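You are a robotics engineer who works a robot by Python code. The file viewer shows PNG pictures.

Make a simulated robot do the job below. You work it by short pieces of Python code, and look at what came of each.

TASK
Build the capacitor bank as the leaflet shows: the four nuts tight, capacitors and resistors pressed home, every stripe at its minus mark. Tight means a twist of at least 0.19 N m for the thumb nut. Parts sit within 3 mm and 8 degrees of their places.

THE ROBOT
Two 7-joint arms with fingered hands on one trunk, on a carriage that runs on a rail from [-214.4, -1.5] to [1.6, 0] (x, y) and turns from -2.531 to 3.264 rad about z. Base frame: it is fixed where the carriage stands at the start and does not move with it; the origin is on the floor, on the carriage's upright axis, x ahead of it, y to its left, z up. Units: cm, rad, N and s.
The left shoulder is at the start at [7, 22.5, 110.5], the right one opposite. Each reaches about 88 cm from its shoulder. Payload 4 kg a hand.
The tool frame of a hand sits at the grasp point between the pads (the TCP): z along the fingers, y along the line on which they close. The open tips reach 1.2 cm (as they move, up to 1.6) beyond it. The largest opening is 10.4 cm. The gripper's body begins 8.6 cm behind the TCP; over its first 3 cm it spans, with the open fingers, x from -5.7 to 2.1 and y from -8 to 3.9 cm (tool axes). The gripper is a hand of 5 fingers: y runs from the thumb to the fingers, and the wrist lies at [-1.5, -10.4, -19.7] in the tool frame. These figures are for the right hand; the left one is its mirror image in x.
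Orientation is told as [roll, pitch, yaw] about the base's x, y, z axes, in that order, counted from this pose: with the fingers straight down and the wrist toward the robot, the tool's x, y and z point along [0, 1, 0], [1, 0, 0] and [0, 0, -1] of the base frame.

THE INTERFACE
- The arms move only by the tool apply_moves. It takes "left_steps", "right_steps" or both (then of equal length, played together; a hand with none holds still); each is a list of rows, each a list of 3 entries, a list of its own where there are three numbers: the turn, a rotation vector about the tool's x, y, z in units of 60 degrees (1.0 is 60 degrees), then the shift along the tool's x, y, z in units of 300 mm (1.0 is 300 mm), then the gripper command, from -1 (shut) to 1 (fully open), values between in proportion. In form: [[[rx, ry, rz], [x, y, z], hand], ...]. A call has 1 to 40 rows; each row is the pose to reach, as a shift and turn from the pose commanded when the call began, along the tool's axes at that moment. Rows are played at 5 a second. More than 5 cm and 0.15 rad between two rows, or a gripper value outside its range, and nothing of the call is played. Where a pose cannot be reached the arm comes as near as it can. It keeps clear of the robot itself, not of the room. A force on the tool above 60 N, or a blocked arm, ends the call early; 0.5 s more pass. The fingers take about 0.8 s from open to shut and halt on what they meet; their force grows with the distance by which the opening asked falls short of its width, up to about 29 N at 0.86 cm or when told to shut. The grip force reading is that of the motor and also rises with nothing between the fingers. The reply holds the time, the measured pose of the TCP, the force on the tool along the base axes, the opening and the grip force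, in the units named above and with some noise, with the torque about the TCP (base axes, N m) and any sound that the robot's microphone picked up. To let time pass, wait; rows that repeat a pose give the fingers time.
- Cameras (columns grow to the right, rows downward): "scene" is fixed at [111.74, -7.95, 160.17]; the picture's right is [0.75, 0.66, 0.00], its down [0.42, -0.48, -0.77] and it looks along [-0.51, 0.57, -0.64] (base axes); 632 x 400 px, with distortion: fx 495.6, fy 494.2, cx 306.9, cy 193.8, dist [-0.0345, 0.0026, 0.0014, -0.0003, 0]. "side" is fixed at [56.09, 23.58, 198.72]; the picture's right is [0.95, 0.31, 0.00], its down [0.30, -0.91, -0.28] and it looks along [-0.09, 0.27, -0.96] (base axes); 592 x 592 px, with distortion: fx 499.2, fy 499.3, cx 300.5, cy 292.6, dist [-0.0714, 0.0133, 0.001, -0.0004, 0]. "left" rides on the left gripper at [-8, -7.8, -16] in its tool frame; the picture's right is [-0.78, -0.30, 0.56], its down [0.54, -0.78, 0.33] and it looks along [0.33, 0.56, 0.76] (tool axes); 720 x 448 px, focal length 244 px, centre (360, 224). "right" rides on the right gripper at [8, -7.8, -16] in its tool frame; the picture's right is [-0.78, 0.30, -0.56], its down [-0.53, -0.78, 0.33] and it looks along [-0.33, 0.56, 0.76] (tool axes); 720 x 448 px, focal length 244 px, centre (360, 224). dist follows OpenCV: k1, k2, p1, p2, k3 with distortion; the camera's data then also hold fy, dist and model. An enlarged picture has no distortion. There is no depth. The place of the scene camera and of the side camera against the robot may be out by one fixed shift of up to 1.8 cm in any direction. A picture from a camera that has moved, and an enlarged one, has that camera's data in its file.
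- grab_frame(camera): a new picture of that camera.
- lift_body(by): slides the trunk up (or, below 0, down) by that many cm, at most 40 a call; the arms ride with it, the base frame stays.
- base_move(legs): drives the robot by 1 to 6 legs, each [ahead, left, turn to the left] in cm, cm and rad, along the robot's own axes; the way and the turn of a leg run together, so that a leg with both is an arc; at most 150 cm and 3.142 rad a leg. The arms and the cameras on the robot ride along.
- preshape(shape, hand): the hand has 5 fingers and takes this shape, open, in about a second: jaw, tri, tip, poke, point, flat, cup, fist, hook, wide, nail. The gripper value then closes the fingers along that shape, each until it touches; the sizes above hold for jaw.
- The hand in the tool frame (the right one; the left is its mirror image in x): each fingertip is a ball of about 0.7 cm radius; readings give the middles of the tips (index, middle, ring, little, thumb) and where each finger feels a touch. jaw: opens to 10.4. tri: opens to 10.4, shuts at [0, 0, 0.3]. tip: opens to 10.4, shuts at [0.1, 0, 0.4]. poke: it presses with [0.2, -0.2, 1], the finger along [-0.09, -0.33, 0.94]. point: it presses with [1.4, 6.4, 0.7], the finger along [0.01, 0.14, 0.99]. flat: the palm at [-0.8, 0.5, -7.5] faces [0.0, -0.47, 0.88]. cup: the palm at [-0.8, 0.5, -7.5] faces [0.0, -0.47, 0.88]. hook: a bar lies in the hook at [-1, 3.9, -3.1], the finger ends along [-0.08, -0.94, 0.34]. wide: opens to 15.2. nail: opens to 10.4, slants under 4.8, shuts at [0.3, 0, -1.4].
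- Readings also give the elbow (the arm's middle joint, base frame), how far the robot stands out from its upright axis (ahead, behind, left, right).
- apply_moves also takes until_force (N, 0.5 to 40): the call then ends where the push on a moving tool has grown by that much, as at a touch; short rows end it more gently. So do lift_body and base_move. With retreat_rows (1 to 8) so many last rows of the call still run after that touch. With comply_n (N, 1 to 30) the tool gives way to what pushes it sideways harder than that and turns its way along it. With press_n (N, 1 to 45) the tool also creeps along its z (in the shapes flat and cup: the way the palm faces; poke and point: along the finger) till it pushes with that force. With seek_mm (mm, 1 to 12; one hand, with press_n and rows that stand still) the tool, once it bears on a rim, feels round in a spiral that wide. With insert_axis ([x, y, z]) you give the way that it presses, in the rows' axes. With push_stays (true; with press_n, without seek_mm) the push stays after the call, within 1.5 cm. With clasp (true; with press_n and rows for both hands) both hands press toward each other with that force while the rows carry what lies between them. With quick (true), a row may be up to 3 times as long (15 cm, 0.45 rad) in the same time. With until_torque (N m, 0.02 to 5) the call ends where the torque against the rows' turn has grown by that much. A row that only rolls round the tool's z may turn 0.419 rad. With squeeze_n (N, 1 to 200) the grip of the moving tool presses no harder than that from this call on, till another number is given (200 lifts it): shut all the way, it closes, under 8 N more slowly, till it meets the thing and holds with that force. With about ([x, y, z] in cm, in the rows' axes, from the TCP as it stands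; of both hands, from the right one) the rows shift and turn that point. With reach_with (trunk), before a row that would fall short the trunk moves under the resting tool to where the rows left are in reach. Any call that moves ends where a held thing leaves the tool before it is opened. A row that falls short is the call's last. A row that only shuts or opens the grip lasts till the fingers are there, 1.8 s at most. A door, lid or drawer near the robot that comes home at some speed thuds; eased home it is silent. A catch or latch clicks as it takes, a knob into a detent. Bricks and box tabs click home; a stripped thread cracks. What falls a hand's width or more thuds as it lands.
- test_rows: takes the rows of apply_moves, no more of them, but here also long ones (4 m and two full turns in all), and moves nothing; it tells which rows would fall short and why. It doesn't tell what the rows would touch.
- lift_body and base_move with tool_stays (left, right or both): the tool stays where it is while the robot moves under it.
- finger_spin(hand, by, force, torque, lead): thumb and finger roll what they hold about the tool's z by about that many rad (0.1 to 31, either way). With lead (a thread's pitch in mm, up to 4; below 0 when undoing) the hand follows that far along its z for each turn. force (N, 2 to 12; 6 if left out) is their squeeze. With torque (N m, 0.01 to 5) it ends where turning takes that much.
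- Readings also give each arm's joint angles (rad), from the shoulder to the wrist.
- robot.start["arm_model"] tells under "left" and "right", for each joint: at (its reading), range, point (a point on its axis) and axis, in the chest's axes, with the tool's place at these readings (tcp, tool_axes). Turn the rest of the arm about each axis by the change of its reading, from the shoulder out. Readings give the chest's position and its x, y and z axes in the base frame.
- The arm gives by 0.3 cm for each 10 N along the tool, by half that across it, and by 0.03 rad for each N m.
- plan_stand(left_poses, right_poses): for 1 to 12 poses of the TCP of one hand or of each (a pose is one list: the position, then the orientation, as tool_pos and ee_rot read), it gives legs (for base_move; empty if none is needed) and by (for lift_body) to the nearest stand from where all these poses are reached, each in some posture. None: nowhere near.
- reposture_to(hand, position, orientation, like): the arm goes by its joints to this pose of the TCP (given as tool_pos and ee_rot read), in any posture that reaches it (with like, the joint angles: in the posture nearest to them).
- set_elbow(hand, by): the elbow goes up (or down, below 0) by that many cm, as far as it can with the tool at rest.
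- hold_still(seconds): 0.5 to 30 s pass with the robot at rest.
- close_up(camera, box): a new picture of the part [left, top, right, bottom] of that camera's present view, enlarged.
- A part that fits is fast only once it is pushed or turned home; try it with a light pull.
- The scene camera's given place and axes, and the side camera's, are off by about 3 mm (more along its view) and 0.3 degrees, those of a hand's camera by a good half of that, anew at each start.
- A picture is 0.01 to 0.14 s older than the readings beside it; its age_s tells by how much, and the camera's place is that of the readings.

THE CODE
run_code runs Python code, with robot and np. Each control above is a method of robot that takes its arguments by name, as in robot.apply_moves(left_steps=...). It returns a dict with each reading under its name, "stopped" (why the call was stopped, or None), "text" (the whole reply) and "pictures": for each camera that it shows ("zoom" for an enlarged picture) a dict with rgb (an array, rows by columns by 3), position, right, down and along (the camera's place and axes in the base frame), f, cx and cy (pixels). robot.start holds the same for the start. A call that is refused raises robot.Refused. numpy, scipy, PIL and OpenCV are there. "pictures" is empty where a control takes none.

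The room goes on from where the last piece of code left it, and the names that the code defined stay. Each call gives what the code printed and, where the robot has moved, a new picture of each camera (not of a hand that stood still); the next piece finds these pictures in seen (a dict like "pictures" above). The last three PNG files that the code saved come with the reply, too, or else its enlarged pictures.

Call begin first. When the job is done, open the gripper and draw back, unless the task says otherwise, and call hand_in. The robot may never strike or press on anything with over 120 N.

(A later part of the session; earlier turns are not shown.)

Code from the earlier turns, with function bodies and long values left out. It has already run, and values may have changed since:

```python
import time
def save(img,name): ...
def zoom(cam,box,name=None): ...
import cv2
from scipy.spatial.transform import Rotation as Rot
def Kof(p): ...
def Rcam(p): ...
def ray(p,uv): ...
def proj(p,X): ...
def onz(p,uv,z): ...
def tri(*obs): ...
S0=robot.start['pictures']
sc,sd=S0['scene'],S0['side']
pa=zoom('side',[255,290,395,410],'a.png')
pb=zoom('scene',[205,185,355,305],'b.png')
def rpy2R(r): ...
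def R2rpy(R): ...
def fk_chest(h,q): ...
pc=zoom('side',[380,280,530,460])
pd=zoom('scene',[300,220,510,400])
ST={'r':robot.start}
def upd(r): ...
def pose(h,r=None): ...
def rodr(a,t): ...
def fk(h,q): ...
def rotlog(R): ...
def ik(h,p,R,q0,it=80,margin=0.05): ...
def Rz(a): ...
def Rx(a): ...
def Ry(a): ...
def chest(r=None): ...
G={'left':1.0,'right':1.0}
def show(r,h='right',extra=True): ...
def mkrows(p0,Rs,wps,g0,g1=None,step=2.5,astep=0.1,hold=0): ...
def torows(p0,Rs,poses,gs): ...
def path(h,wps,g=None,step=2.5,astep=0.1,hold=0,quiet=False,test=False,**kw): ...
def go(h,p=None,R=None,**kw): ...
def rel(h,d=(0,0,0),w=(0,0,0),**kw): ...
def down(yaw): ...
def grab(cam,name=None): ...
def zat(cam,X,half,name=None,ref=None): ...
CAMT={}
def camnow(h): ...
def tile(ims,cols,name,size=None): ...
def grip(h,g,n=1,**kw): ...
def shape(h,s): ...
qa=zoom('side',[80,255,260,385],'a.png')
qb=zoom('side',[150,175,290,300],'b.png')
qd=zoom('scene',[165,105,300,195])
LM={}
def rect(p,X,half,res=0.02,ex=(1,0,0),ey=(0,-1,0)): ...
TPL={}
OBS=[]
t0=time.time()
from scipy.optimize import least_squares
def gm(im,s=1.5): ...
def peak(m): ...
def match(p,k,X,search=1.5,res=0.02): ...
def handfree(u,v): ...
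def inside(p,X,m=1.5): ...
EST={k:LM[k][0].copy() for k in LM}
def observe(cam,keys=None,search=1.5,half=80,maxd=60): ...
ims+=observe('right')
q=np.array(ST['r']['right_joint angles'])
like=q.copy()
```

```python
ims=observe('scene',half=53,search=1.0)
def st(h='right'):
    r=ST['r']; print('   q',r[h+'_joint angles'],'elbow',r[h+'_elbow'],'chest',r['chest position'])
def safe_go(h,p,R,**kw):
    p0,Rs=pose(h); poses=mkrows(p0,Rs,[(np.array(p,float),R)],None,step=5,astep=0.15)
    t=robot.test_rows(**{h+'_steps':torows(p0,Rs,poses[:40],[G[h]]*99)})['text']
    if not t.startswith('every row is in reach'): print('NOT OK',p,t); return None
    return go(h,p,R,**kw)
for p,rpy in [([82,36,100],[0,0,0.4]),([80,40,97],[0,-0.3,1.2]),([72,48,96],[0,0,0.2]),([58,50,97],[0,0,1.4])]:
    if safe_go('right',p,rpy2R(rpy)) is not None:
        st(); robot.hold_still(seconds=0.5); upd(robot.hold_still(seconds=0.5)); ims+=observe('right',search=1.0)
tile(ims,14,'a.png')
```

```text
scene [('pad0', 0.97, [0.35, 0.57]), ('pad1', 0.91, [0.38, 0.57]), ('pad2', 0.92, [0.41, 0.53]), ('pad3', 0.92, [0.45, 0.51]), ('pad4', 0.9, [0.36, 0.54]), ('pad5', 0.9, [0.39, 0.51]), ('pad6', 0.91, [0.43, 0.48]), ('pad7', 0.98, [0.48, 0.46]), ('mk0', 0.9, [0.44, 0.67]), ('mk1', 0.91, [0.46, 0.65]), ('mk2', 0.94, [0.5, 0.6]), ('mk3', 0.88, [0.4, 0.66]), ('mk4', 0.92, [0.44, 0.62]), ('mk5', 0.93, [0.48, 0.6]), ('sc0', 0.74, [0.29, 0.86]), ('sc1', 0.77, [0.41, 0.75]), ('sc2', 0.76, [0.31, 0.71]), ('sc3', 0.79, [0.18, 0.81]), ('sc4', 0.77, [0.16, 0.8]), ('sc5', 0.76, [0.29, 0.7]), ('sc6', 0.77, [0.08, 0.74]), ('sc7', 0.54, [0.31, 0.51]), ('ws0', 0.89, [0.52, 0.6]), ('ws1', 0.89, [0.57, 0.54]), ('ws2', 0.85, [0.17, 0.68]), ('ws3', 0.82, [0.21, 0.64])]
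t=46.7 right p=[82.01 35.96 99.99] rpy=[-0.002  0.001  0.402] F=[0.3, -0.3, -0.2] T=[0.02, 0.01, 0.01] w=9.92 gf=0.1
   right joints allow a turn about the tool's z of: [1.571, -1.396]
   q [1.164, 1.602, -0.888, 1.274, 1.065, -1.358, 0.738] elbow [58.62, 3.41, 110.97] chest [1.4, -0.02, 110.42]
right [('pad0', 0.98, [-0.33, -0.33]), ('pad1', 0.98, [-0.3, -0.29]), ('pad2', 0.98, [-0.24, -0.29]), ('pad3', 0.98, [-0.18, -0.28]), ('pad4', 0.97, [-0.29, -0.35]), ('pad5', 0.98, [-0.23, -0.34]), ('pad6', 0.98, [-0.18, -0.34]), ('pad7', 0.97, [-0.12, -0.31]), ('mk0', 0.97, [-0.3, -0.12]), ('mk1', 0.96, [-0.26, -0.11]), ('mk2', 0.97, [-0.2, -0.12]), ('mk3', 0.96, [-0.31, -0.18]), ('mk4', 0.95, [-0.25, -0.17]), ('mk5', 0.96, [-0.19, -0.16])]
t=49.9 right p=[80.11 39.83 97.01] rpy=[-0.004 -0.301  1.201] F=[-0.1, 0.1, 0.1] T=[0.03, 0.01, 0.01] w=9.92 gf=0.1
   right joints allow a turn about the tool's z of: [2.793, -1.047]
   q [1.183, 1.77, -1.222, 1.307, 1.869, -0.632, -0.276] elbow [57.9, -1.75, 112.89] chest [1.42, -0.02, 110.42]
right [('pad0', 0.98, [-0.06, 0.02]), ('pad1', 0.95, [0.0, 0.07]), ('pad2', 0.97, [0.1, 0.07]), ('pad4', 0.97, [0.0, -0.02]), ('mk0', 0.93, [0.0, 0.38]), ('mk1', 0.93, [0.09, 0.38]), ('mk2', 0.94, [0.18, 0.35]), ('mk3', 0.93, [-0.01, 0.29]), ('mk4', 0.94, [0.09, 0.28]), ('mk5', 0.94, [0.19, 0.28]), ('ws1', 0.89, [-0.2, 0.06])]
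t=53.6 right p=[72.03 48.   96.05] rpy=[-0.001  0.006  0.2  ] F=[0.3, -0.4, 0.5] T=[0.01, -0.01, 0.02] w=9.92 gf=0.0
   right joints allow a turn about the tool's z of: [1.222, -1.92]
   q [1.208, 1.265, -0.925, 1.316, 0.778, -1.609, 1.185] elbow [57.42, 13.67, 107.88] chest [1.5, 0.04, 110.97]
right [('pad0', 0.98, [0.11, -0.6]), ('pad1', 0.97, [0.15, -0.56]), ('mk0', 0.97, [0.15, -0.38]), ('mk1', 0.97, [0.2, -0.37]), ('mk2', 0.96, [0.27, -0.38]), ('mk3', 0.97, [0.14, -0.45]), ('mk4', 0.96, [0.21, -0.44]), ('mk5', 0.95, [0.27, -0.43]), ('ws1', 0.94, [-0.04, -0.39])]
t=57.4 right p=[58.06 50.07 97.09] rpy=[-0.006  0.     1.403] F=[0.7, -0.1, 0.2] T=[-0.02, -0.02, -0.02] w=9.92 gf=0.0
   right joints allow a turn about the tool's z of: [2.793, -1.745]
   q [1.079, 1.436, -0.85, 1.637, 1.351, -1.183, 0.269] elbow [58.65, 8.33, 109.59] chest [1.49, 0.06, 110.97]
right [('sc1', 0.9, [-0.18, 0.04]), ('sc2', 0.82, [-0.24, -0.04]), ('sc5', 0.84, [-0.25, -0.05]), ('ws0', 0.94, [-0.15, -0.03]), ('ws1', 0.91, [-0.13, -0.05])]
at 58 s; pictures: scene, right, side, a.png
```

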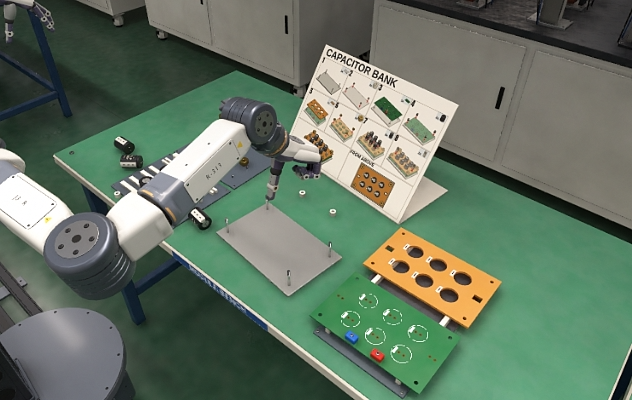

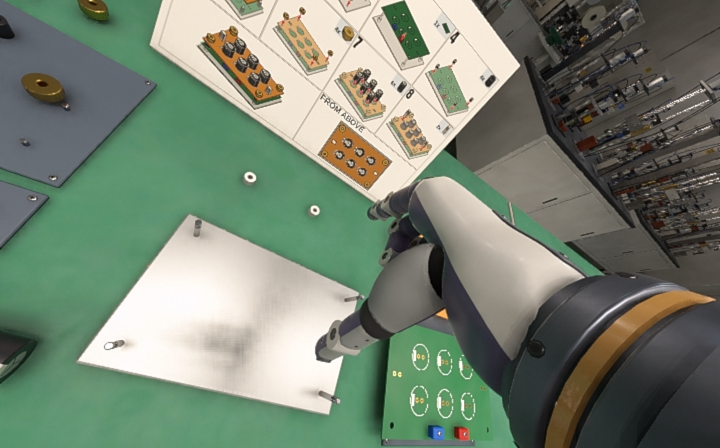

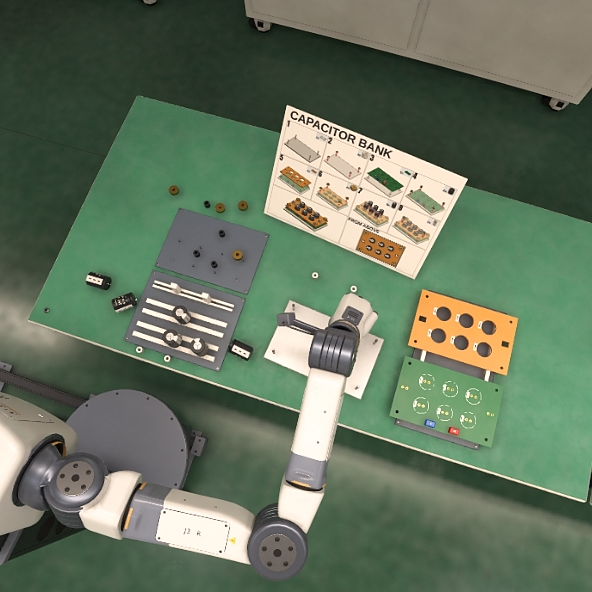

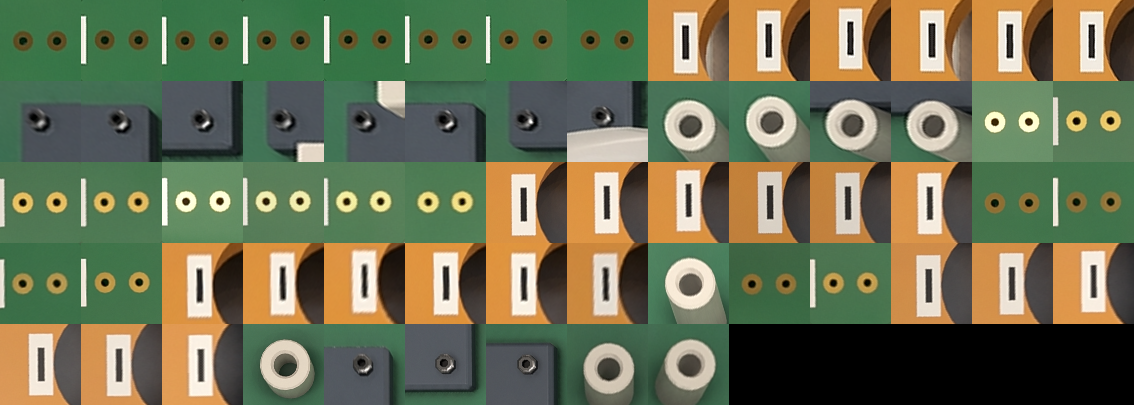

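```python
ims=[]
for p,rpy in [([62,50,97],[0,0,2.1]),([46,50,99],[0,0,0.5]),([44,52,99],[0,0,2.0]),([30,48,101],[0,0,1.6]),([24,58,99],[0,0,2.2]),([20,52,100],[0,0,1.0]),([30,36,100],[0,0,2.0])]:
    if safe_go('right',p,rpy2R(rpy)) is not None:
        st(); upd(robot.hold_still(seconds=0.5)); ims+=observe('right',search=1.0)
tile(ims,14,'a.png')
```

```text
t=60.5 right p=[61.84 49.85 96.95] rpy=[-0.002 -0.007  2.102] F=[-0.6, -0.5, -0.1] T=[0.01, 0.0, 0.0] w=9.92 gf=0.1
   right joints allow a turn about the tool's z of: [3.491, -0.873]
   q [1.141, 1.297, -0.796, 1.164, 1.787, -1.395, -0.805] elbow [57.64, 12.71, 108.19] chest [1.48, -0.03, 111.22]
right [('sc1', 0.83, [-0.38, 0.2]), ('sc2', 0.8, [-0.4, 0.14]), ('sc5', 0.8, [-0.41, 0.13]), ('ws0', 0.93, [-0.32, 0.14]), ('ws1', 0.92, [-0.3, 0.14])]
t=64.9 right p=[46.08 50.15 98.96] rpy=[-0.005  0.001  0.5  ] F=[-0.1, 0.6, 0.0] T=[-0.03, 0.03, 0.0] w=9.92 gf=0.1
   right joints allow a turn about the tool's z of: [1.745, -4.014]
   q [1.333, 1.087, -1.014, 1.897, 0.881, -1.979, 1.496] elbow [55.21, 19.71, 107.17] chest [1.43, 0.02, 110.37]
right [('mk0', 0.92, [0.4, -0.35]), ('mk4', 0.9, [0.46, -0.41]), ('sc1', 0.93, [-0.07, -0.34]), ('sc2', 0.89, [-0.11, -0.36]), ('sc5', 0.88, [-0.12, -0.37]), ('ws0', 0.93, [-0.12, -0.33]), ('ws1', 0.88, [-0.11, -0.33])]
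t=69.0 right p=[44.19 51.95 98.88] rpy=[-0.003  0.005  1.997] F=[-0.4, 0.9, 0.8] T=[-0.02, -0.04, -0.02] w=9.92 gf=0.0
   right joints allow a turn about the tool's z of: [3.316, -2.443]
   q [1.204, 1.257, -0.876, 1.714, 1.567, -1.288, -0.105] elbow [57.2, 13.82, 107.83] chest [1.48, 0.18, 110.79]
right [('sc0', 0.86, [-0.33, 0.14]), ('sc1', 0.89, [-0.22, 0.18]), ('sc2', 0.91, [-0.22, 0.08]), ('sc3', 0.88, [-0.31, 0.05]), ('sc4', 0.89, [-0.3, 0.04]), ('sc5', 0.95, [-0.22, 0.06]), ('sc7', 0.9, [-0.19, -0.05])]
t=71.1 right p=[ 30.03  47.93 101.  ] rpy=[ 0.004 -0.006  1.601] F=[-0.3, 0.0, 0.2] T=[0.02, 0.0, -0.01] w=9.92 gf=0.0
   right joints allow a turn about the tool's z of: [2.443, -3.491]
   q [1.403, 1.093, -0.993, 2.15, 1.232, -1.557, 0.855] elbow [55.36, 19.69, 107.98] chest [1.57, 0.0, 109.64]
right [('sc0', 0.9, [0.04, 0.22]), ('sc2', 0.84, [0.14, 0.15]), ('sc3', 0.91, [0.04, 0.14]), ('sc4', 0.93, [0.05, 0.14]), ('sc5', 0.85, [0.13, 0.14]), ('sc7', 0.88, [0.14, 0.08]), ('ws2', 0.9, [0.06, 0.11]), ('ws3', 0.89, [0.05, 0.11])]
t=73.3 right p=[23.83 57.93 98.99] rpy=[0.003 0.009 2.202] F=[-0.5, -0.5, -0.9] T=[0.01, -0.05, -0.01] w=9.92 gf=0.1
   right joints allow a turn about the tool's z of: [3.316, -1.92]
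   q [1.374, 0.794, -1.016, 1.688, 1.405, -1.36, 0.112] elbow [49.41, 27.8, 105.77] chest [1.57, -0.01, 109.64]
right [('sc0', 0.92, [-0.15, 0.02]), ('sc2', 0.86, [0.01, -0.0]), ('sc3', 0.93, [-0.13, -0.06]), ('sc4', 0.94, [-0.12, -0.06]), ('sc5', 0.87, [0.01, -0.02])]
t=76.7 right p=[ 19.93  52.08 100.09] rpy=[ 0.003 -0.008  1.   ] F=[0.1, 0.1, -0.1] T=[-0.03, 0.0, -0.02] w=9.92 gf=0.0
   right joints allow a turn about the tool's z of: [1.92, -4.189]
   q [1.662, 0.621, -1.354, 1.979, 1.08, -1.923, 1.677] elbow [44.94, 32.17, 112.66] chest [1.56, -0.0, 109.5]
right [('sc0', 0.83, [0.15, -0.07]), ('sc1', 0.79, [0.22, -0.05]), ('sc3', 0.79, [0.14, -0.14]), ('sc4', 0.78, [0.14, -0.14])]
t=79.8 right p=[ 29.92  36.08 100.  ] rpy=[ 0.    -0.008  2.004] F=[-0.2, 0.1, -0.9] T=[-0.02, 0.01, -0.02] w=9.92 gf=0.0
   right joints allow a turn about the tool's z of: [0.349, -3.665]
   q [1.583, 1.506, -1.171, 2.44, 1.604, -1.243, 0.469] elbow [58.73, 6.16, 110.73] chest [1.47, 0.04, 109.95]
right [('sc0', 0.79, [-0.18, 0.33]), ('sc3', 0.88, [-0.18, 0.28]), ('sc4', 0.89, [-0.18, 0.28]), ('sc6', 0.9, [-0.17, 0.21]), ('sc7', 0.9, [-0.07, 0.21]), ('ws2', 0.92, [-0.17, 0.19]), ('ws3', 0.9, [-0.17, 0.18])]
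at 80 s; pictures: scene, right, side, a.png
```

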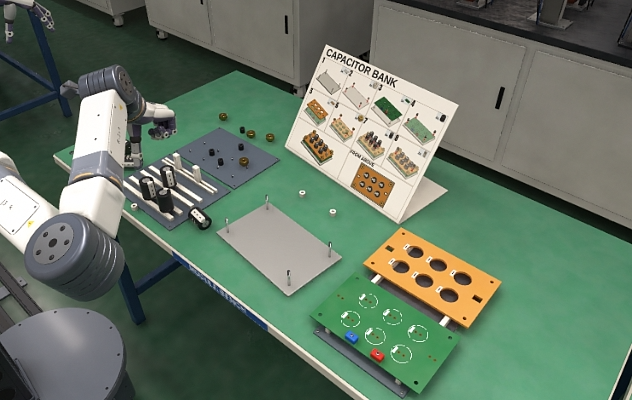

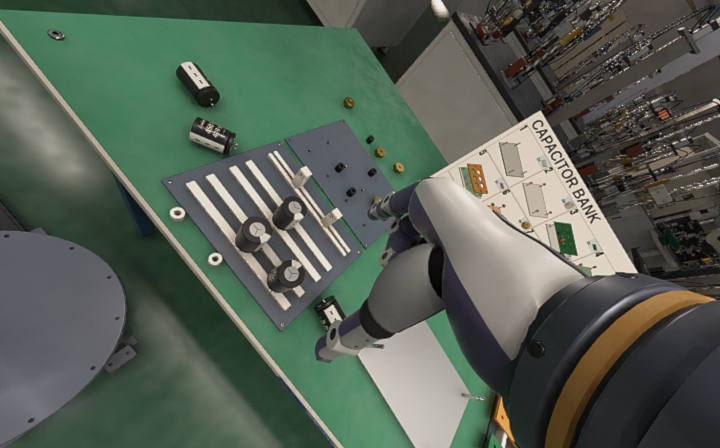

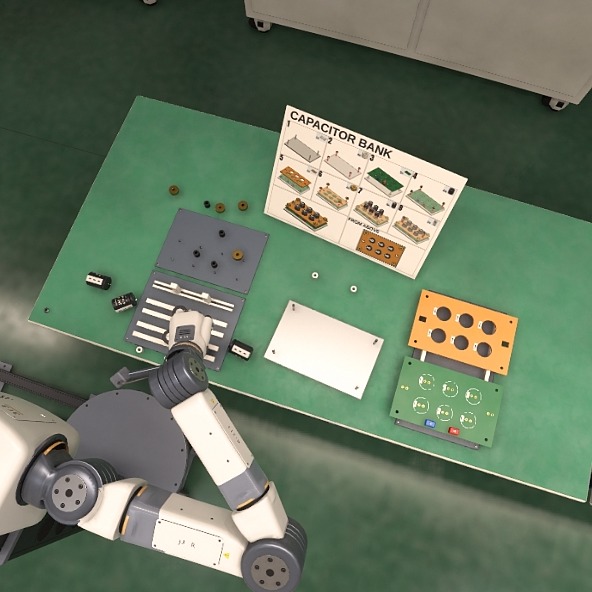

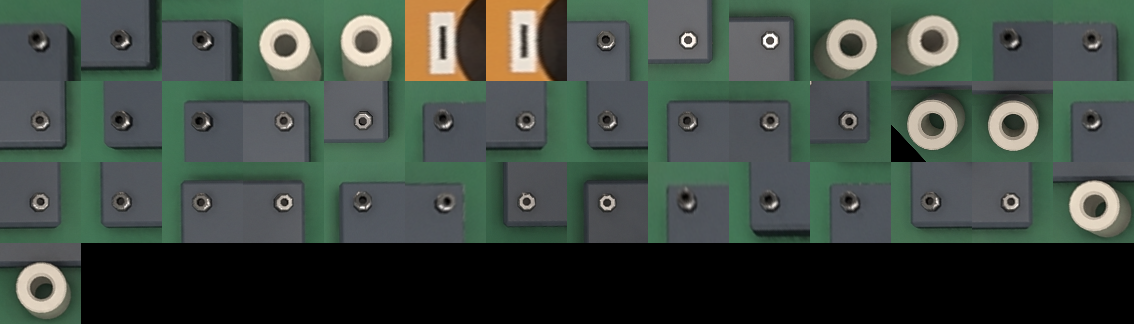

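```python
def corr(p,d):
    """apply a 6-dof correction (camera axes: shift cm, rotvec) to a picture's camera"""
    M=Rcam(p); o=dict(p); o['position']=np.array(p['position'])+M.T@d[:3]
    A=rodr_v(d[3:]).T@M; o['right'],o['down'],o['along']=A; return o
def rodr_v(w): return cv2.Rodrigues(np.array(w,float))[0]
keys=list(LM); ts=sorted({o['t'] for o in OBS if o['cam']=='right'})
for o in OBS:
    o['M']=Rcam(o['p']); o['n']=np.array([(o['uv'][0]-o['p']['cx'])/o['p']['f'],(o['uv'][1]-o['p']['cy'])/o['p']['f']])
def BA(sp=0.05,sr=0.002):
    def unpack(x):
        return dict(side=x[0:6],scene=x[6:12],right=x[12:18]),x[18:18+3*len(keys)].reshape(-1,3),x[18+3*len(keys):].reshape(-1,6)
    def res(x,full=False):
        C,X,E=unpack(x); out=[]; RC={c:rodr_v(C[c][3:]) for c in C}; RE=[rodr_v(e[3:]) for e in E]
        for o in OBS:
            P=X[keys.index(o['k'])]
            if o['cam']=='right':
                i=ts.index(o['t']); pp=o['pose'][0]; P=RE[i].T@(P-pp-E[i,:3])+pp
            c=o['M']@(P-o['p']['position']); c=RC[o['cam']].T@(c-C[o['cam']][:3])
            e=(c[:2]/c[2]-o['n'])*c[2]
            out+=list(e/(0.025 if o['k'][:2]=='sc' else 0.012))
        if full: return np.array(out).reshape(-1,2)
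        out+=list(C['side'][:3]/2)+list(C['side'][3:]/0.01)+list(C['scene'][:3]/2)+list(C['scene'][3:]/0.01)+list(C['right'][:3]/0.2)+list(C['right'][3:]/0.004)
        out+=list((E[:,:3]/sp).ravel())+list((E[:,3:]/sr).ravel())
        return np.array(out)
    x0=np.r_[np.zeros(18),np.array([EST[k] for k in keys]).ravel(),np.zeros(6*len(ts))]
    s=least_squares(res,x0,loss='soft_l1',f_scale=2,x_scale='jac',max_nfev=40)
    C,X,E=unpack(s.x); rr=res(s.x,True)
    for c in C: print(c,C[c],'rms',np.sqrt(np.mean([rr[i]**2 for i,o in enumerate(OBS) if o['cam']==c])))
    return C,X,E
C,X,E=BA(); print(E*[1,1,1,1000,1000,1000])
for k,x in zip(keys,X): print(k,x)
for t in ts:
    o=next(o for o in OBS if o['cam']=='right' and o['t']==t); p,R=o['pose']; print(R.T@(o['p']['position']-p),rotlog(o['M']@R@CAMT['right'][1].T)*1000)
```

```text
side [ 0.867 -0.649  0.553 -0.     0.002  0.001] rms 0.261145956640987
scene [ 0.618 -0.192  0.874 -0.001 -0.001 -0.003] rms 0.1668066738317569
right [-0.182  0.044 -0.083 -0.001 -0.     0.001] rms 0.20156374030210691
[[-0.017  0.003 -0.019 -0.379  0.973  0.452]
 [-0.02  -0.039 -0.106 -3.398  0.029  0.212]
 [ 0.11  -0.001  0.03   0.121 -0.643 -0.674]
 [-0.049  0.031 -0.009  0.263 -0.882  0.464]
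 [-0.14   0.008  0.047  0.343  0.312 -0.385]
 [ 0.024  0.016  0.007  1.017 -1.059  0.887]
 [ 0.014 -0.025  0.024 -0.537  0.773  0.379]
 [ 0.093  0.022  0.032  1.88  -0.55   0.523]
 [ 0.013  0.014 -0.026 -0.405  0.117 -0.725]
 [-0.055 -0.051  0.011 -1.957  0.784  0.054]
 [-0.018  0.06  -0.041  1.443  0.411 -1.868]
 [ 0.013 -0.008  0.009 -0.05  -0.522 -0.147]
 [ 0.022 -0.031  0.012  0.038 -0.074  0.254]]
pad0 [76.191 43.112 82.367]
pad1 [80.763 45.914 82.371]
pad2 [86.389 45.965 82.375]
pad3 [91.977 45.992 82.364]
pad4 [80.783 40.29  82.375]
pad5 [86.415 40.328 82.367]
pad6 [92.033 40.372 82.365]
pad7 [96.601 43.219 82.358]
mk0 [78.53  62.991 82.649]
mk1 [84.074 62.968 82.644]
mk2 [89.658 62.947 82.635]
mk3 [78.468 57.318 82.652]
mk4 [84.164 57.38  82.646]
mk5 [89.744 57.424 82.639]
sc0 [ 9.372 69.467 80.368]
sc1 [32.995 69.664 80.368]
sc2 [33.069 54.005 80.403]
sc3 [ 9.426 53.846 80.379]
sc4 [ 9.462 51.466 80.38 ]
sc5 [33.057 51.617 80.407]
sc6 [ 9.59  33.823 80.406]
sc7 [33.248 33.988 80.472]
ws0 [48.095 63.249 80.969]
ws1 [58.187 62.752 80.966]
ws2 [13.885 32.358 81.013]
ws3 [21.083 32.54  81.005]
[  7.926  -7.718 -16.004] [-2.276 -0.715 -2.103]
[  8.156  -7.719 -15.999] [-0.217  0.19  -0.027]
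[  7.959  -7.79  -15.954] [-1.464 -0.3    0.048]
[  7.853  -7.755 -15.946] [-1.447  1.237 -0.743]
[  7.914  -7.617 -15.883] [-3.198  0.853 -2.704]
[  7.981  -7.857 -15.874] [-1.165  1.211 -2.312]
[  7.847  -7.752 -15.85 ] [-0.57  -1.156 -1.422]
[  8.038  -7.817 -15.822] [ 0.379 -1.676 -1.052]
[  7.996  -7.704 -16.011] [-3.386 -0.047  2.428]
[  7.882  -7.649 -15.982] [-2.829 -0.949 -1.9  ]
[  7.931  -7.824 -16.008] [-4.906 -0.387  0.778]
[  7.944  -7.737 -15.93 ] [-3.528  0.228 -1.763]
[  7.87   -7.757 -15.855] [-0.977 -2.377 -0.56 ]
at 80 s; pictures: none, as the robot has not moved
```

```python
LMX={k:x for k,x in zip(keys,X)}; CC=C
rows=[]
for i,t in enumerate(ts):
    o=next(o for o in OBS if o['cam']=='right' and o['t']==t); p,R=o['pose']
    pc_=corr(o['p'],C['right']); RE=rodr_v(E[i,3:])
    ct=p+E[i,:3]+RE@(pc_['position']-p); Mt=Rcam(pc_)@RE.T   # true camera
    rows.append((p,R,ct,Mt,pc_))
tm=np.mean([R.T@(ct-p) for p,R,ct,Mt,_ in rows],0); Mm=Rot.from_matrix([Mt@R for p,R,ct,Mt,_ in rows]).mean().as_matrix()
print(tm)
ea=[];eb=[]
for p,R,ct,Mt,pc_ in rows:
    Rt=Mt.T@Mm; pt=ct-Rt@tm
    Rg=Rcam(pc_).T@Mm; pg=pc_['position']-Rg@tm
    ea.append(np.r_[p-pt,rotlog(R@Rt.T)*1000]); eb.append(np.r_[pg-pt,rotlog(Rg@Rt.T)*1000])
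    print(p,'reading err',ea[-1].round(2),'cam err',eb[-1].round(2))
print(np.std(ea,0),np.std(eb,0))
```

```text
[  8.092  -7.88  -15.877]
[ 66.02  21.99 103.85] reading err [-0.02 -0.02 -0.06 -0.64 -0.8   0.42] cam err [ 0.02 -0.    0.02  0.38 -0.97 -0.45]
[76.19 38.01 97.2 ] reading err [ 0.16 -0.1   0.05  5.13 -0.93 -0.08] cam err [ 0.02  0.04  0.11  3.4  -0.03 -0.21]
[81.76 36.1  99.97] reading err [-0.06  0.02 -0.05  0.7   0.27  0.22] cam err [-0.11  0.   -0.03 -0.12  0.64  0.67]
[80.11 39.83 97.04] reading err [-0.01  0.02  0.02  0.57 -0.37 -1.09] cam err [ 0.05 -0.03  0.01 -0.26  0.88 -0.46]
[72.01 48.05 96.04] reading err [ 0.   -0.04  0.01 -2.81  0.19  0.7 ] cam err [ 0.14 -0.01 -0.05 -0.34 -0.31  0.38]
[58.09 50.06 97.08] reading err [ 0.05  0.11  0.07 -0.43 -0.85  0.13] cam err [-0.02 -0.02 -0.01 -1.02  1.06 -0.89]
[61.82 49.86 96.94] reading err [-0.13 -0.02  0.05  0.52  0.05  1.08] cam err [-0.01  0.03 -0.02  0.54 -0.77 -0.38]
[46.   50.09 98.93] reading err [ 0.02 -0.02  0.07  0.01  0.46  1.35] cam err [-0.09 -0.02 -0.03 -1.88  0.55 -0.52]
[44.17 51.95 98.91] reading err [ 0.07 -0.05 -0.06  0.03  0.98 -2.7 ] cam err [-0.01 -0.01  0.03  0.41 -0.12  0.73]
[ 30.06  47.94 100.99] reading err [-0.   -0.07 -0.07  0.58 -1.2   0.44] cam err [ 0.05  0.05 -0.01  1.96 -0.78 -0.05]
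[23.86 57.88 98.96] reading err [ 0.01 -0.04 -0.05 -2.95 -1.45 -1.02] cam err [ 0.02 -0.06  0.04 -1.44 -0.41  1.87]
[ 19.93  52.08 100.04] reading err [-0.01 -0.03 -0.01 -1.77  0.01 -0.26] cam err [-0.01  0.01 -0.01  0.05  0.52  0.15]
[ 29.93  36.05 100.06] reading err [-0.13 -0.    0.04 -1.13  1.8   0.73] cam err [-0.02  0.03 -0.01 -0.04  0.07 -0.25]
[0.075 0.047 0.052 1.941 0.885 1.038] [0.061 0.03  0.038 1.319 0.64  0.699]
at 80 s; pictures: none, as the robot has not moved
```

```python
from scipy.optimize import minimize
from scipy.ndimage import map_coordinates
TM,MM=tm,Mm
def camnow(h):
    p,R=pose(h); t,M=(TM,MM) if h=='right' else CAMT[h]; A=M@R.T
    return dict(position=p+R@t,right=A[0],down=A[1],along=A[2],f=243.9,cx=360.,cy=224.)
def fix(cam,p):
    if cam in('scene','side'): o=corr(p,CC[cam])
    elif cam=='right':
        o=dict(p); c=camnow('right')
        for k in ['position','right','down','along']: o[k]=c[k]
        g=corr(p,CC['right']); Rg=Rcam(g).T@MM; o['pose_given']=(g['position']-Rg@TM,Rg); o['pose']=pose('right')
    else: o=dict(p)
    o['cam']=cam; return o
FC={c:fix(c,S0[c]) for c in ['scene','side']}
def Z(cam,X,half=None,name=None):
    ref=FC[cam] if cam in FC else camnow(cam)
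    half=half or {'side':49,'scene':53,'right':60,'left':60}[cam]
    p=fix(cam,zat(cam,X,half,None,ref))
    if name: save(p['rgb'],name)
    return p
def pj(p,X):
    if '_M' not in p: p['_M']=Rcam(p)
    c=(np.asarray(X)-p['position'])@p['_M'].T
    return np.stack([c[...,0]/c[...,2]*p['f']+p['cx'],c[...,1]/c[...,2]*p['f']+p['cy']],-1)
def basis(a):
    a=np.array(a,float);a/=np.linalg.norm(a); e=np.array([1.,0,0]) if abs(a[0])<0.9 else np.array([0,1.,0])
    u=e-a*(a@e);u/=np.linalg.norm(u); return u,np.cross(a,u),a
def circ(c,r,a=(0,0,1),n=48,cam=None,part=None):
    u,v,a=basis(a); t=np.arange(n)*2*np.pi/n
    if part:
        d=cam['position']-np.array(c); t0=np.arctan2(d@v,d@u)+(0 if part=='near' else np.pi); t=t0+np.linspace(-1.35,1.35,n//2)
    D=np.outer(np.cos(t),u)+np.outer(np.sin(t),v); return np.array(c)+r*D,np.cross(a,D)
def seg(a,b,n=16):
    a,b=np.array(a,float),np.array(b,float); d=(b-a)/np.linalg.norm(b-a); return a+np.outer(np.linspace(0,1,n),b-a),np.tile(d,(n,1))
def sil(a,b,r,cam,n=16):
    a,b=np.array(a,float),np.array(b,float); ax=(b-a)/np.linalg.norm(b-a); d=cam['position']-a; d-=ax*(ax@d); L=np.linalg.norm(d); d/=L; s=np.cross(ax,d)
    c=r/L; sn=np.sqrt(1-c*c)
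    return cat(*[seg(a+r*(c*d+sg*sn*s),b+r*(c*d+sg*sn*s),n) for sg in(1,-1)])
def cat(*ms): return np.vstack([m[0] for m in ms]),np.vstack([m[1] for m in ms])
def grads(p,s):
    key='_g%.2f'%s
    if key not in p:
        im=np.sqrt(p['rgb'].astype(np.float32)+4)*16; im=cv2.GaussianBlur(im,(0,0),s)
        p[key]=np.dstack([cv2.Sobel(im,cv2.CV_32F,1,0),cv2.Sobel(im,cv2.CV_32F,0,1)])*(s/8)
    return p[key]
def escore(p,m,s):
    P,T=m; uv=pj(p,P); t=pj(p,P+0.01*T)-uv; t/=np.linalg.norm(t,axis=1)[:,None]+1e-12
    g=grads(p,s); H,W=g.shape[:2]; x=np.clip(uv[:,0],0,W-1.001);y=np.clip(uv[:,1],0,H-1.001); x0=x.astype(int);y0=y.astype(int);fx=(x-x0)[:,None];fy=(y-y0)[:,None]
    v=g[y0,x0]*(1-fx)*(1-fy)+g[y0,x0+1]*fx*(1-fy)+g[y0+1,x0]*(1-fx)*fy+g[y0+1,x0+1]*fx*fy
    ok=(uv[:,0]>2)&(uv[:,0]<W-3)&(uv[:,1]>2)&(uv[:,1]<H-3)
    gn=np.linalg.norm(v[:,:3]*(-t[:,1:2])+v[:,3:]*t[:,0:1],axis=1); gt=np.linalg.norm(v[:,:3]*t[:,0:1]+v[:,3:]*t[:,1:2],axis=1)
    return np.mean(ok*np.sqrt(np.maximum(gn-gt,0)+1))
def efit(ps,fn,x0,sc=None,blur=(4,2,1.2),prior=None):
    x=np.array(x0,float); sc=np.array(sc if sc is not None else [0.05]*len(x),float)
    for s in blur:
        f=lambda y:-sum(escore(p,fn(y,p),s) for p in ps)+(prior(y) if prior else 0)
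        sim=np.vstack([x,x+np.diag(sc*s/3)])
        o=minimize(f,x,method='Nelder-Mead',options=dict(initial_simplex=sim,xatol=1e-3,fatol=1e-4,maxfev=250*len(x))); x=o.x
    return x,-o.fun/len(ps)
def overlay(p,m,crop=True,size=300,pad=25,col=(255,0,0)):
    uv=pj(p,m[0]); H,W=p['rgb'].shape[:2]
    lo=uv.min(0)-pad;hi=uv.max(0)+pad; c=(lo+hi)/2; s=size/max(hi-lo)
    A=np.array([[s,0,size/2-s*c[0]],[0,s,size/2-s*c[1]]]); im=cv2.warpAffine(p['rgb'],A,(size,size),flags=cv2.INTER_CUBIC)
    for q in uv:
        w=A@[q[0],q[1],1]; cv2.circle(im,(int(w[0]*8),int(w[1]*8)),7,col,-1,cv2.LINE_AA,3)
    return im
def conv(X):  # old fixed-camera frame -> calibrated
    X=np.array(X,float); return X+[0.75,0.75,0.35]
go('right',[40,30,104],down(1.6))
ims=[];STUD={}
for k,c in dict(FL=(43.97,40.96),BL=(45.12,52.55),BR=(66.2,50.6),FR=(65.1,38.93)).items():
    ps=[Z(cam,conv([*c,82])) for cam in['side','scene']]; ST['z'+k]=ps
    ims+=[overlay(p,sil(conv([*c,80.2]),conv([*c,84.7]),0.3,p)) for p in ps]
tile(ims,4,'a.png')
```

```text
t=81.7 right p=[ 40.19  29.88 104.02] rpy=[-0.001  0.001  1.595] F=[-0.3, 0.4, 0.0] T=[0.0, 0.02, 0.04] w=9.92 gf=0.1
   right joints allow a turn about the tool's z of: [0.349, -2.269]
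at 82 s; pictures: scene, right, side, a.png
```

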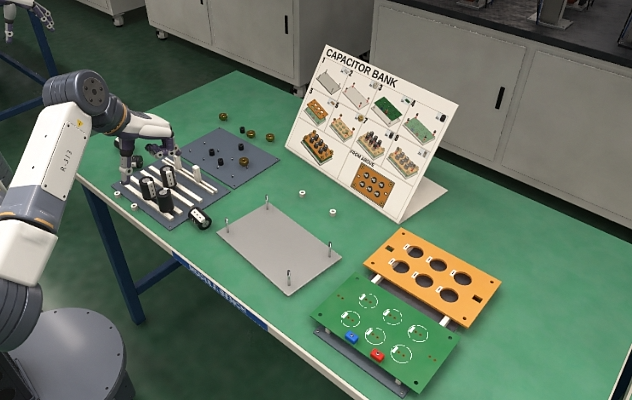

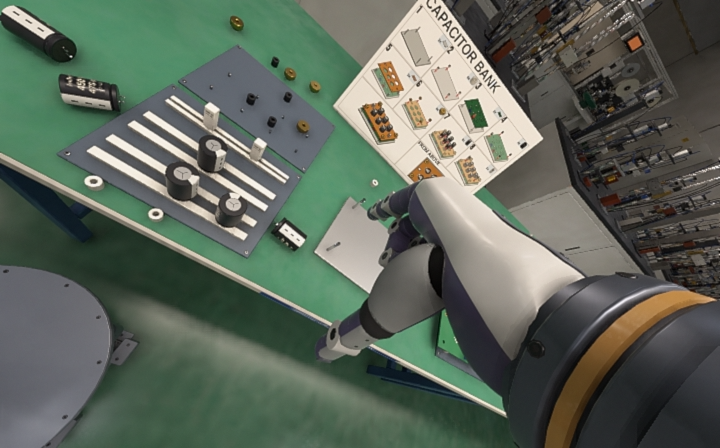

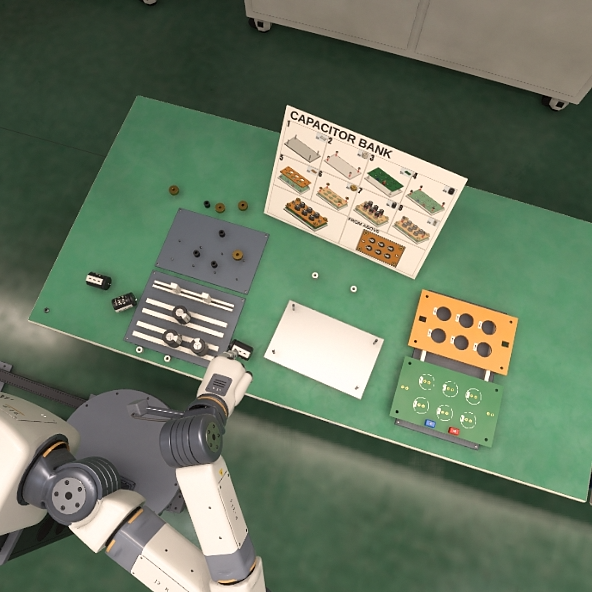

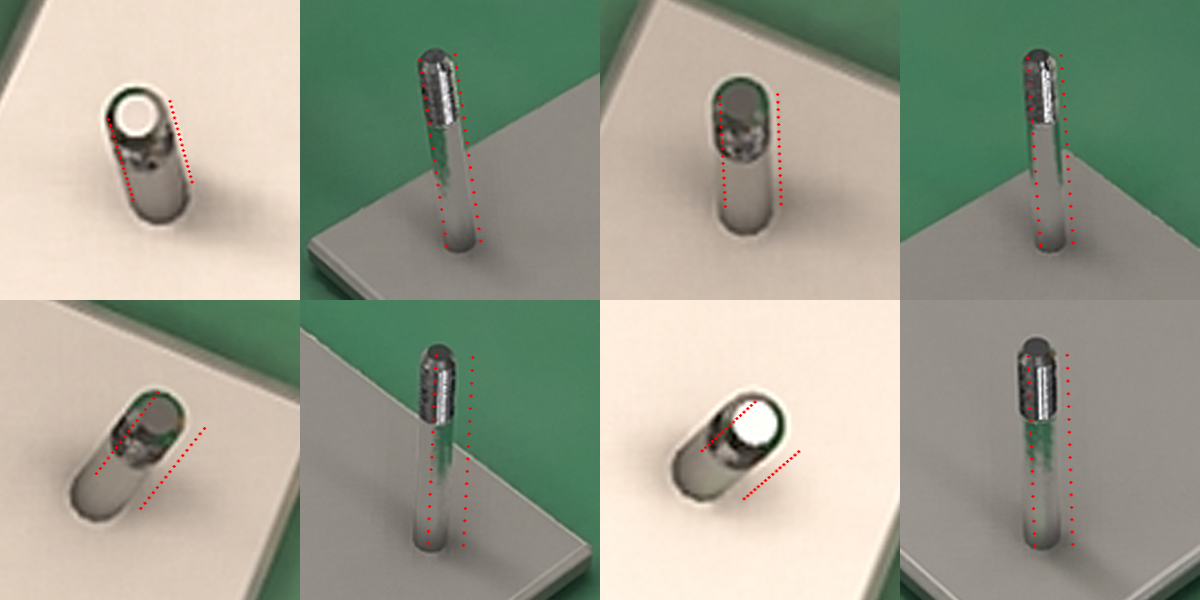

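```python
fa,fb,fc_,fd=fix('side',pa),fix('scene',pb),fix('side',pc),fix('scene',pd)
ims=[]
def studm(x,p):
    c=np.array([x[0],x[1],0.]); return cat(sil(c+[0,0,x[2]-4.3],c+[0,0,x[2]-0.3],0.3,p,24),circ(c+[0,0,x[2]],0.21,n=20),circ(c+[0,0,x[3]],0.3,n=24,cam=p,part='near'))
for k,(a,b,a2,b2) in dict(FL=((140,109),(76,293),(145,155),(80,306)),BL=((272,33),(162,104),(275,79),(163,125)),BR=((481,188),(513,253),(479,236),(503,267)),FR=((345,282),(436,450),(346,330),(427,457))).items():
    X1,e=tri((fb,a),(fa,b)); X2,e2=tri((fb,a2),(fa,b2))
    x,s=efit(ST['z'+k],studm,[*X1,X2[2]],blur=(2.5,1.5,1)); STUD[k]=x; print(k,X1,e,X2,x,s)
    ims+=[overlay(p,studm(x,p)) for p in ST['z'+k]]
tile(ims,4,'a.png')
for a,b in [('FL','FR'),('BL','BR'),('FL','BL'),('FR','BR')]:
    d=STUD[b][:2]-STUD[a][:2]; print(a,b,np.linalg.norm(d),np.arctan2(d[1],d[0]))
PT={}
for n,a,b in [('pFL',(106,207),(78,440)),('pBL',(207,112),(128,245)),('pBR',(437,258),(454,346)),('pFR',(346,378),(414,548)),('hFL',(129,206),(102,427)),('hBL',(210,127),(143,269)),('hBR',(413,257),(430,359)),('hFR',(339,356),(397,522)),
  ('oFL',(223,93),(138,210)),('oBL',(305,16),(185,30)),('oBR',(527,135),(500,125)),('oFR',(452,234),(464,311)),('ohFL',(244,94),(161,199)),('ohBL',(310,29),(199,53)),('ohBR',(504,135),(476,136)),('ohFR',(444,215),(446,286)),('blue',(198,250),(213,466)),('red',(254,291),(292,492))]:
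    PT[n],e=tri((fd,a),(fc_,b)); print(n,PT[n],e)
for n,a,b in [('cFL',(106,156),(37,323)),('cBL',(281,57),(147,85)),('cBR',(520,238),(545,252)),('cFR',(343,365),(446,502))]:
    PT[n],e=tri((fb,a),(fa,b)); print(n,PT[n],e)
```

```text
FL [44.721 41.699 84.916] [0.046, 0.046] [44.691 41.67  80.597] [44.727 41.63  85.164 80.653] 4.288506467592235
BL [45.814 53.23  85.006] [0.008, 0.008] [45.86  53.16  80.681] [45.802 53.23  85.109 80.593] 3.592597187329955
BR [66.763 51.196 85.038] [0.035, 0.035] [66.804 51.246 80.561] [66.736 51.226 85.113 80.602] 3.772500252369599
FR [65.71  39.625 85.091] [0.018, 0.018] [65.678 39.665 80.581] [65.639 39.644 85.118 80.639] 4.815502169338525
FL FR 21.00567538351396 -0.09468650428291213
BL BR 21.029643332260996 -0.09540826872009578
FL BL 11.649390612784707 1.4783804569516696
FR BR 11.63418240082904 1.4763237622298986
pFL [74.516 35.854 82.401] [0.018, 0.018]
pBL [74.417 50.337 82.272] [0.032, 0.032]
pBR [98.392 50.524 82.125] [0.037, 0.037]
pFR [98.366 36.068 82.63 ] [0.027, 0.027]
hFL [75.908 37.259 82.363] [0.006, 0.006]
hBL [75.845 48.924 82.483] [0.015, 0.015]
hBR [96.879 49.057 82.389] [0.003, 0.003]
hFR [96.98  37.408 82.361] [0.011, 0.011]
oFL [74.367 52.913 82.769] [0.005, 0.005]
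oBL [74.275 67.319 82.58 ] [0.046, 0.046]
oBR [98.303 67.478 82.612] [0.033, 0.033]
oFR [98.33  53.025 82.773] [0.059, 0.059]
ohFL [75.817 54.306 82.53 ] [0.034, 0.034]
ohBL [75.735 65.903 82.672] [0.007, 0.007]
ohBR [96.741 66.067 82.644] [0.005, 0.005]
ohFR [96.847 54.463 82.559] [0.029, 0.029]
blue [83.622 36.931 83.763] [0.017, 0.017]
red [89.228 36.946 83.659] [0.017, 0.017]
cFL [42.646 39.964 80.439] [0.082, 0.082]
cBL [44.243 55.275 80.475] [0.108, 0.108]
cBR [68.883 52.877 80.523] [0.036, 0.036]
cFR [67.355 37.636 80.485] [0.044, 0.044]
at 82 s; pictures: a.png
```

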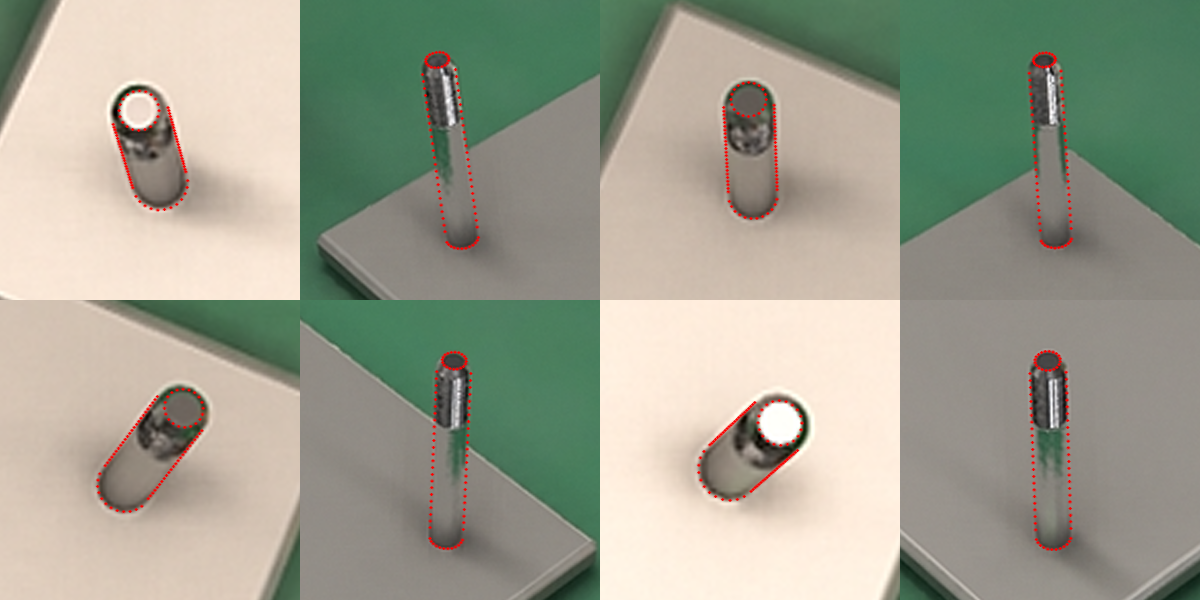

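```python
def gval(w,full=10.4): return 2*w/full-1
def fine(h,p,R,tol=0.04,n=3,**kw):
    for i in range(n):
        p0,Rs=pose(h)
        if np.linalg.norm(p0-p)<tol and np.linalg.norm(rotlog(Rs.T@R))<0.004: break
        go(h,p,R,quiet=True,hold=1,**kw)
    return pose(h)
def ringm(ro,ri):
    return lambda x,p: cat(circ(x[:3],ro),circ(x[:3],ri,n=32))
R1=down(0.9); w0=LMX['ws0']
path('right',[([48,52,100],R1),([w0[0],w0[1],92],R1)],g=gval(3.4))
fine('right',np.array([w0[0],w0[1],84]),R1); show(ST['r']); st(); print(ST['r']['right_fingertips'])
ph=Z('right',w0+[0,0,1],60,'a.png'); ps=Z('scene',w0,None,'b.png')
x,s=efit([ph],lambda x,p:ringm(x[2],x[3])([x[0],x[1],80.98],p),[w0[0],w0[1],0.73,0.36]); print(x,s,w0)
save(overlay(ph,ringm(x[2],x[3])([x[0],x[1],80.98],ph)),'c.png')
```

```text
t=85.4 right p=[47.99 63.22 91.81] rpy=[-0.001  0.002  0.9  ] F=[-0.4, 0.4, 0.6] T=[0.02, -0.01, 0.02] w=3.37 gf=0.0
   right joints allow a turn about the tool's z of: [1.571, -1.92]
t=87.8 right p=[48.19 63.27 84.07] rpy=[-0.001  0.     0.9  ] F=[0.0, 0.4, 0.3] T=[-0.02, -0.01, -0.01] w=3.37 gf=0.0
   right joints allow a turn about the tool's z of: [1.571, -1.92]
   q [1.3, 0.944, -1.346, 1.415, 0.833, -1.246, 1.145] elbow [52.25, 23.83, 105.1] chest [1.52, 0.06, 110.02]
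[[0.04, 2.42, 0.44], [-0.97, -0.42, -4.72], [-2.48, -0.64, -5.54], [-3.55, -0.81, -6.25], [0.02, -2.52, 0.27]]
[48.216 63.063  0.755  0.345] 5.686607028390326 [48.095 63.249 80.969]
at 88 s; pictures: scene, right, side, a.png, b.png, c.png
```

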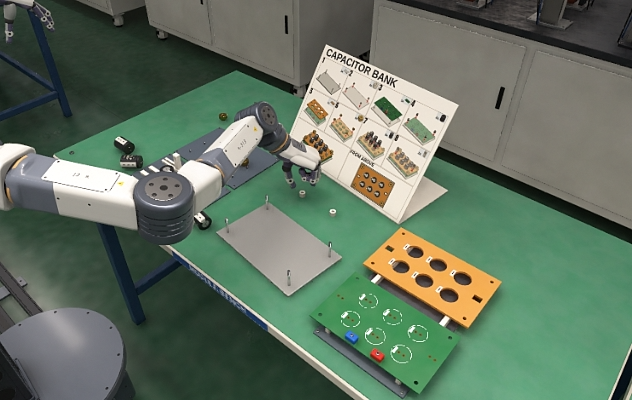

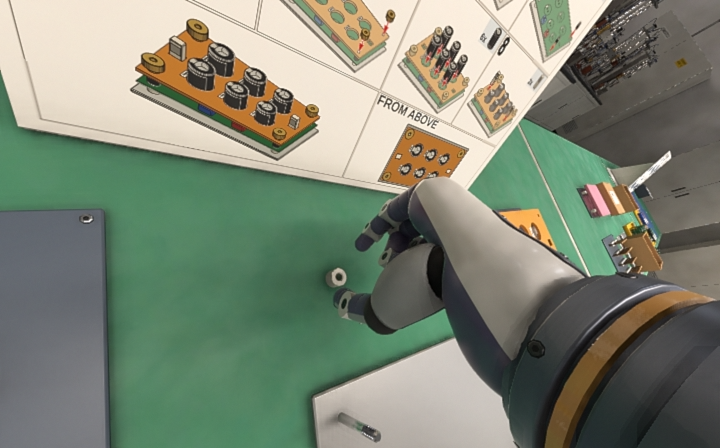

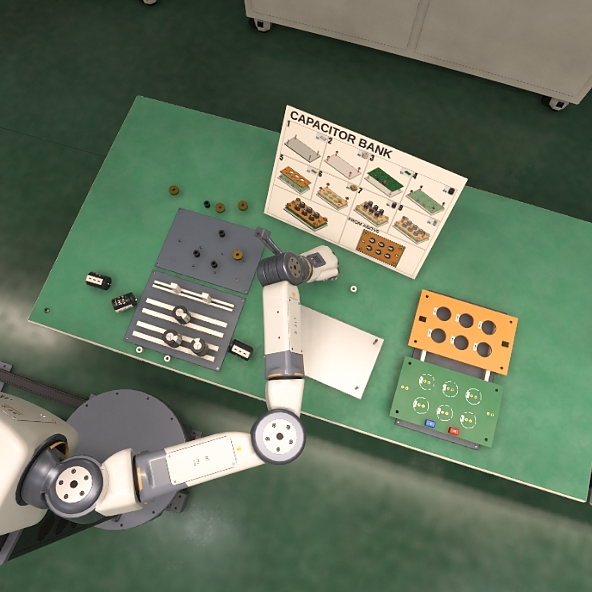

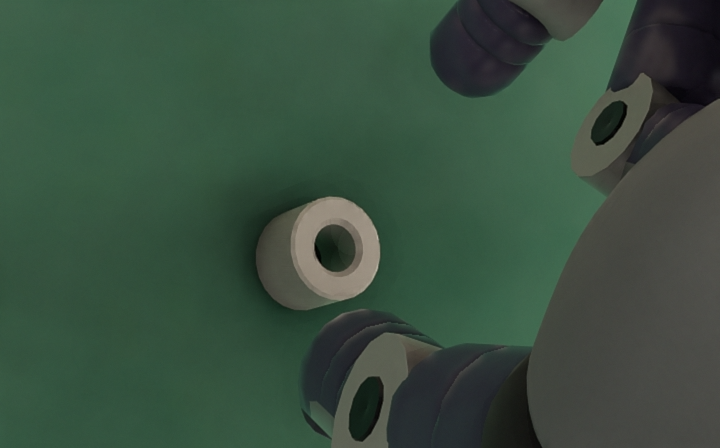

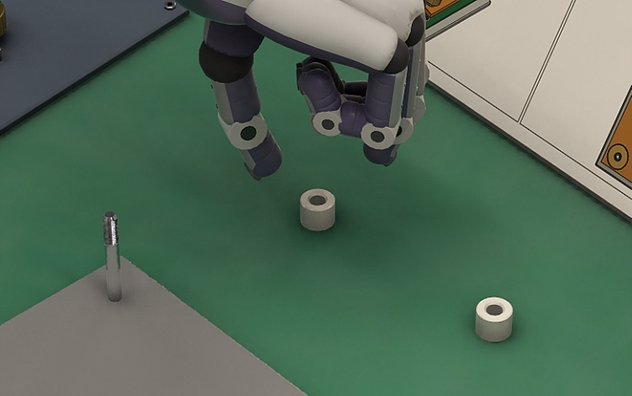

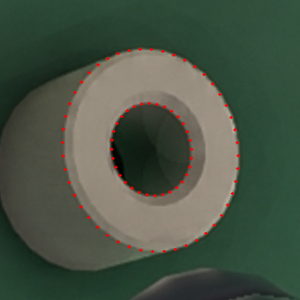

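```python
def step(h,d=(0,0,0),w=(0,0,0),g=None,n=1,hold=1,**kw):
    """relative to the commanded pose; d,w in base axes"""
    p0,Rs=pose(h); g=G[h] if g is None else g
    rows=[[(Rs.T@np.array(w,float)*min(1,(i+1)/n)/(np.pi/3)).tolist(),(Rs.T@np.array(d,float)*min(1,(i+1)/n)/30).tolist(),float(g)] for i in range(n+hold)]
    r=upd(robot.apply_moves(**{h+'_steps':rows},**kw)); G[h]=g
    if r['stopped']: show(r,h)
    return r
def spm(ro,ri,hh):
    def f(x,p):
        c=np.array(x[:3]); b=c-[0,0,hh]
        return cat(circ(c,ro),circ(c-[0,0,0.07],ri,n=32),sil(b,c,ro,p,8),circ(b,ro,cam=p,part='near'))
    return f
p2=[Z('scene',LMX['ws1']),Z('side',LMX['ws1'])]
x,s=efit(p2,lambda x,p:spm(x[3],x[4],x[5])(x,p),[*LMX['ws1'],0.75,0.345,1.1]); print(x,s)
cum=np.zeros(3)
for d in [(0,0,0),(0.1,0,0),(0.1,0,0),(0,0.1,0),(0,0.1,0),(-0.2,-0.2,0),(0,0,0),(0,0,2),(0,0,-2)]:
    step('right',d); cum+=d
    ph=Z('right',w0,60); y,s=efit([ph],lambda y,p:spm(x[3],x[4],x[5])([y[0],y[1],x[2]],p),w0[:2]+[0.05,-0.1],blur=(8,3,1.5))
    p,R=pose('right'); print(cum,'read-cum',p-cum,R2rpy(R),'true-cum',(p[:2]-(y-w0[:2])-cum[:2]),'given',ph['pose_given'][0]-cum,round(s,2))
```

```text
[58.247 62.734 81.003  0.741  0.349  0.029] 7.0497502203497815
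[0. 0. 0.] read-cum [48.2  63.27 84.05] [-0.001  0.     0.9  ] true-cum [48.069 63.451] given [48.218 63.41  84.027] 5.48
[0.1 0.  0. ] read-cum [48.15 63.32 84.05] [-0.001  0.     0.9  ] true-cum [48.112 63.447] given [48.366 63.23  83.98 ] 5.41
[0.2 0.  0. ] read-cum [48.05 63.31 84.04] [-0.001  0.     0.9  ] true-cum [48.014 63.443] given [48.267 63.219 83.971] 5.46
[0.2 0.1 0. ] read-cum [48.23 63.27 84.  ] [-0.001  0.     0.9  ] true-cum [48.176 63.407] given [48.04  63.2   84.066] 5.7
[0.2 0.2 0. ] read-cum [48.15 63.26 84.1 ] [-0.001  0.     0.9  ] true-cum [48.113 63.427] given [48.205 63.438 84.045] 5.39
[0. 0. 0.] read-cum [48.22 63.22 84.08] [-0.001  0.     0.9  ] true-cum [48.106 63.464] given [48.279 63.355 84.084] 5.57
[0. 0. 0.] read-cum [48.23 63.21 84.06] [-0.001  0.     0.9  ] true-cum [48.111 63.447] given [48.284 63.344 84.07 ] 5.63
[0. 0. 2.] read-cum [48.13 63.21 83.97] [-0.001  0.     0.9  ] true-cum [48.138 63.42 ] given [48.143 63.242 84.157] 5.96
[0. 0. 0.] read-cum [48.12 63.32 84.01] [-0.001  0.     0.9  ] true-cum [48.126 63.46 ] given [48.191 63.149 84.102] 5.57
at 93 s; pictures: scene, side, 239_zoom.png, 241_zoom.png, 243_zoom.png
```

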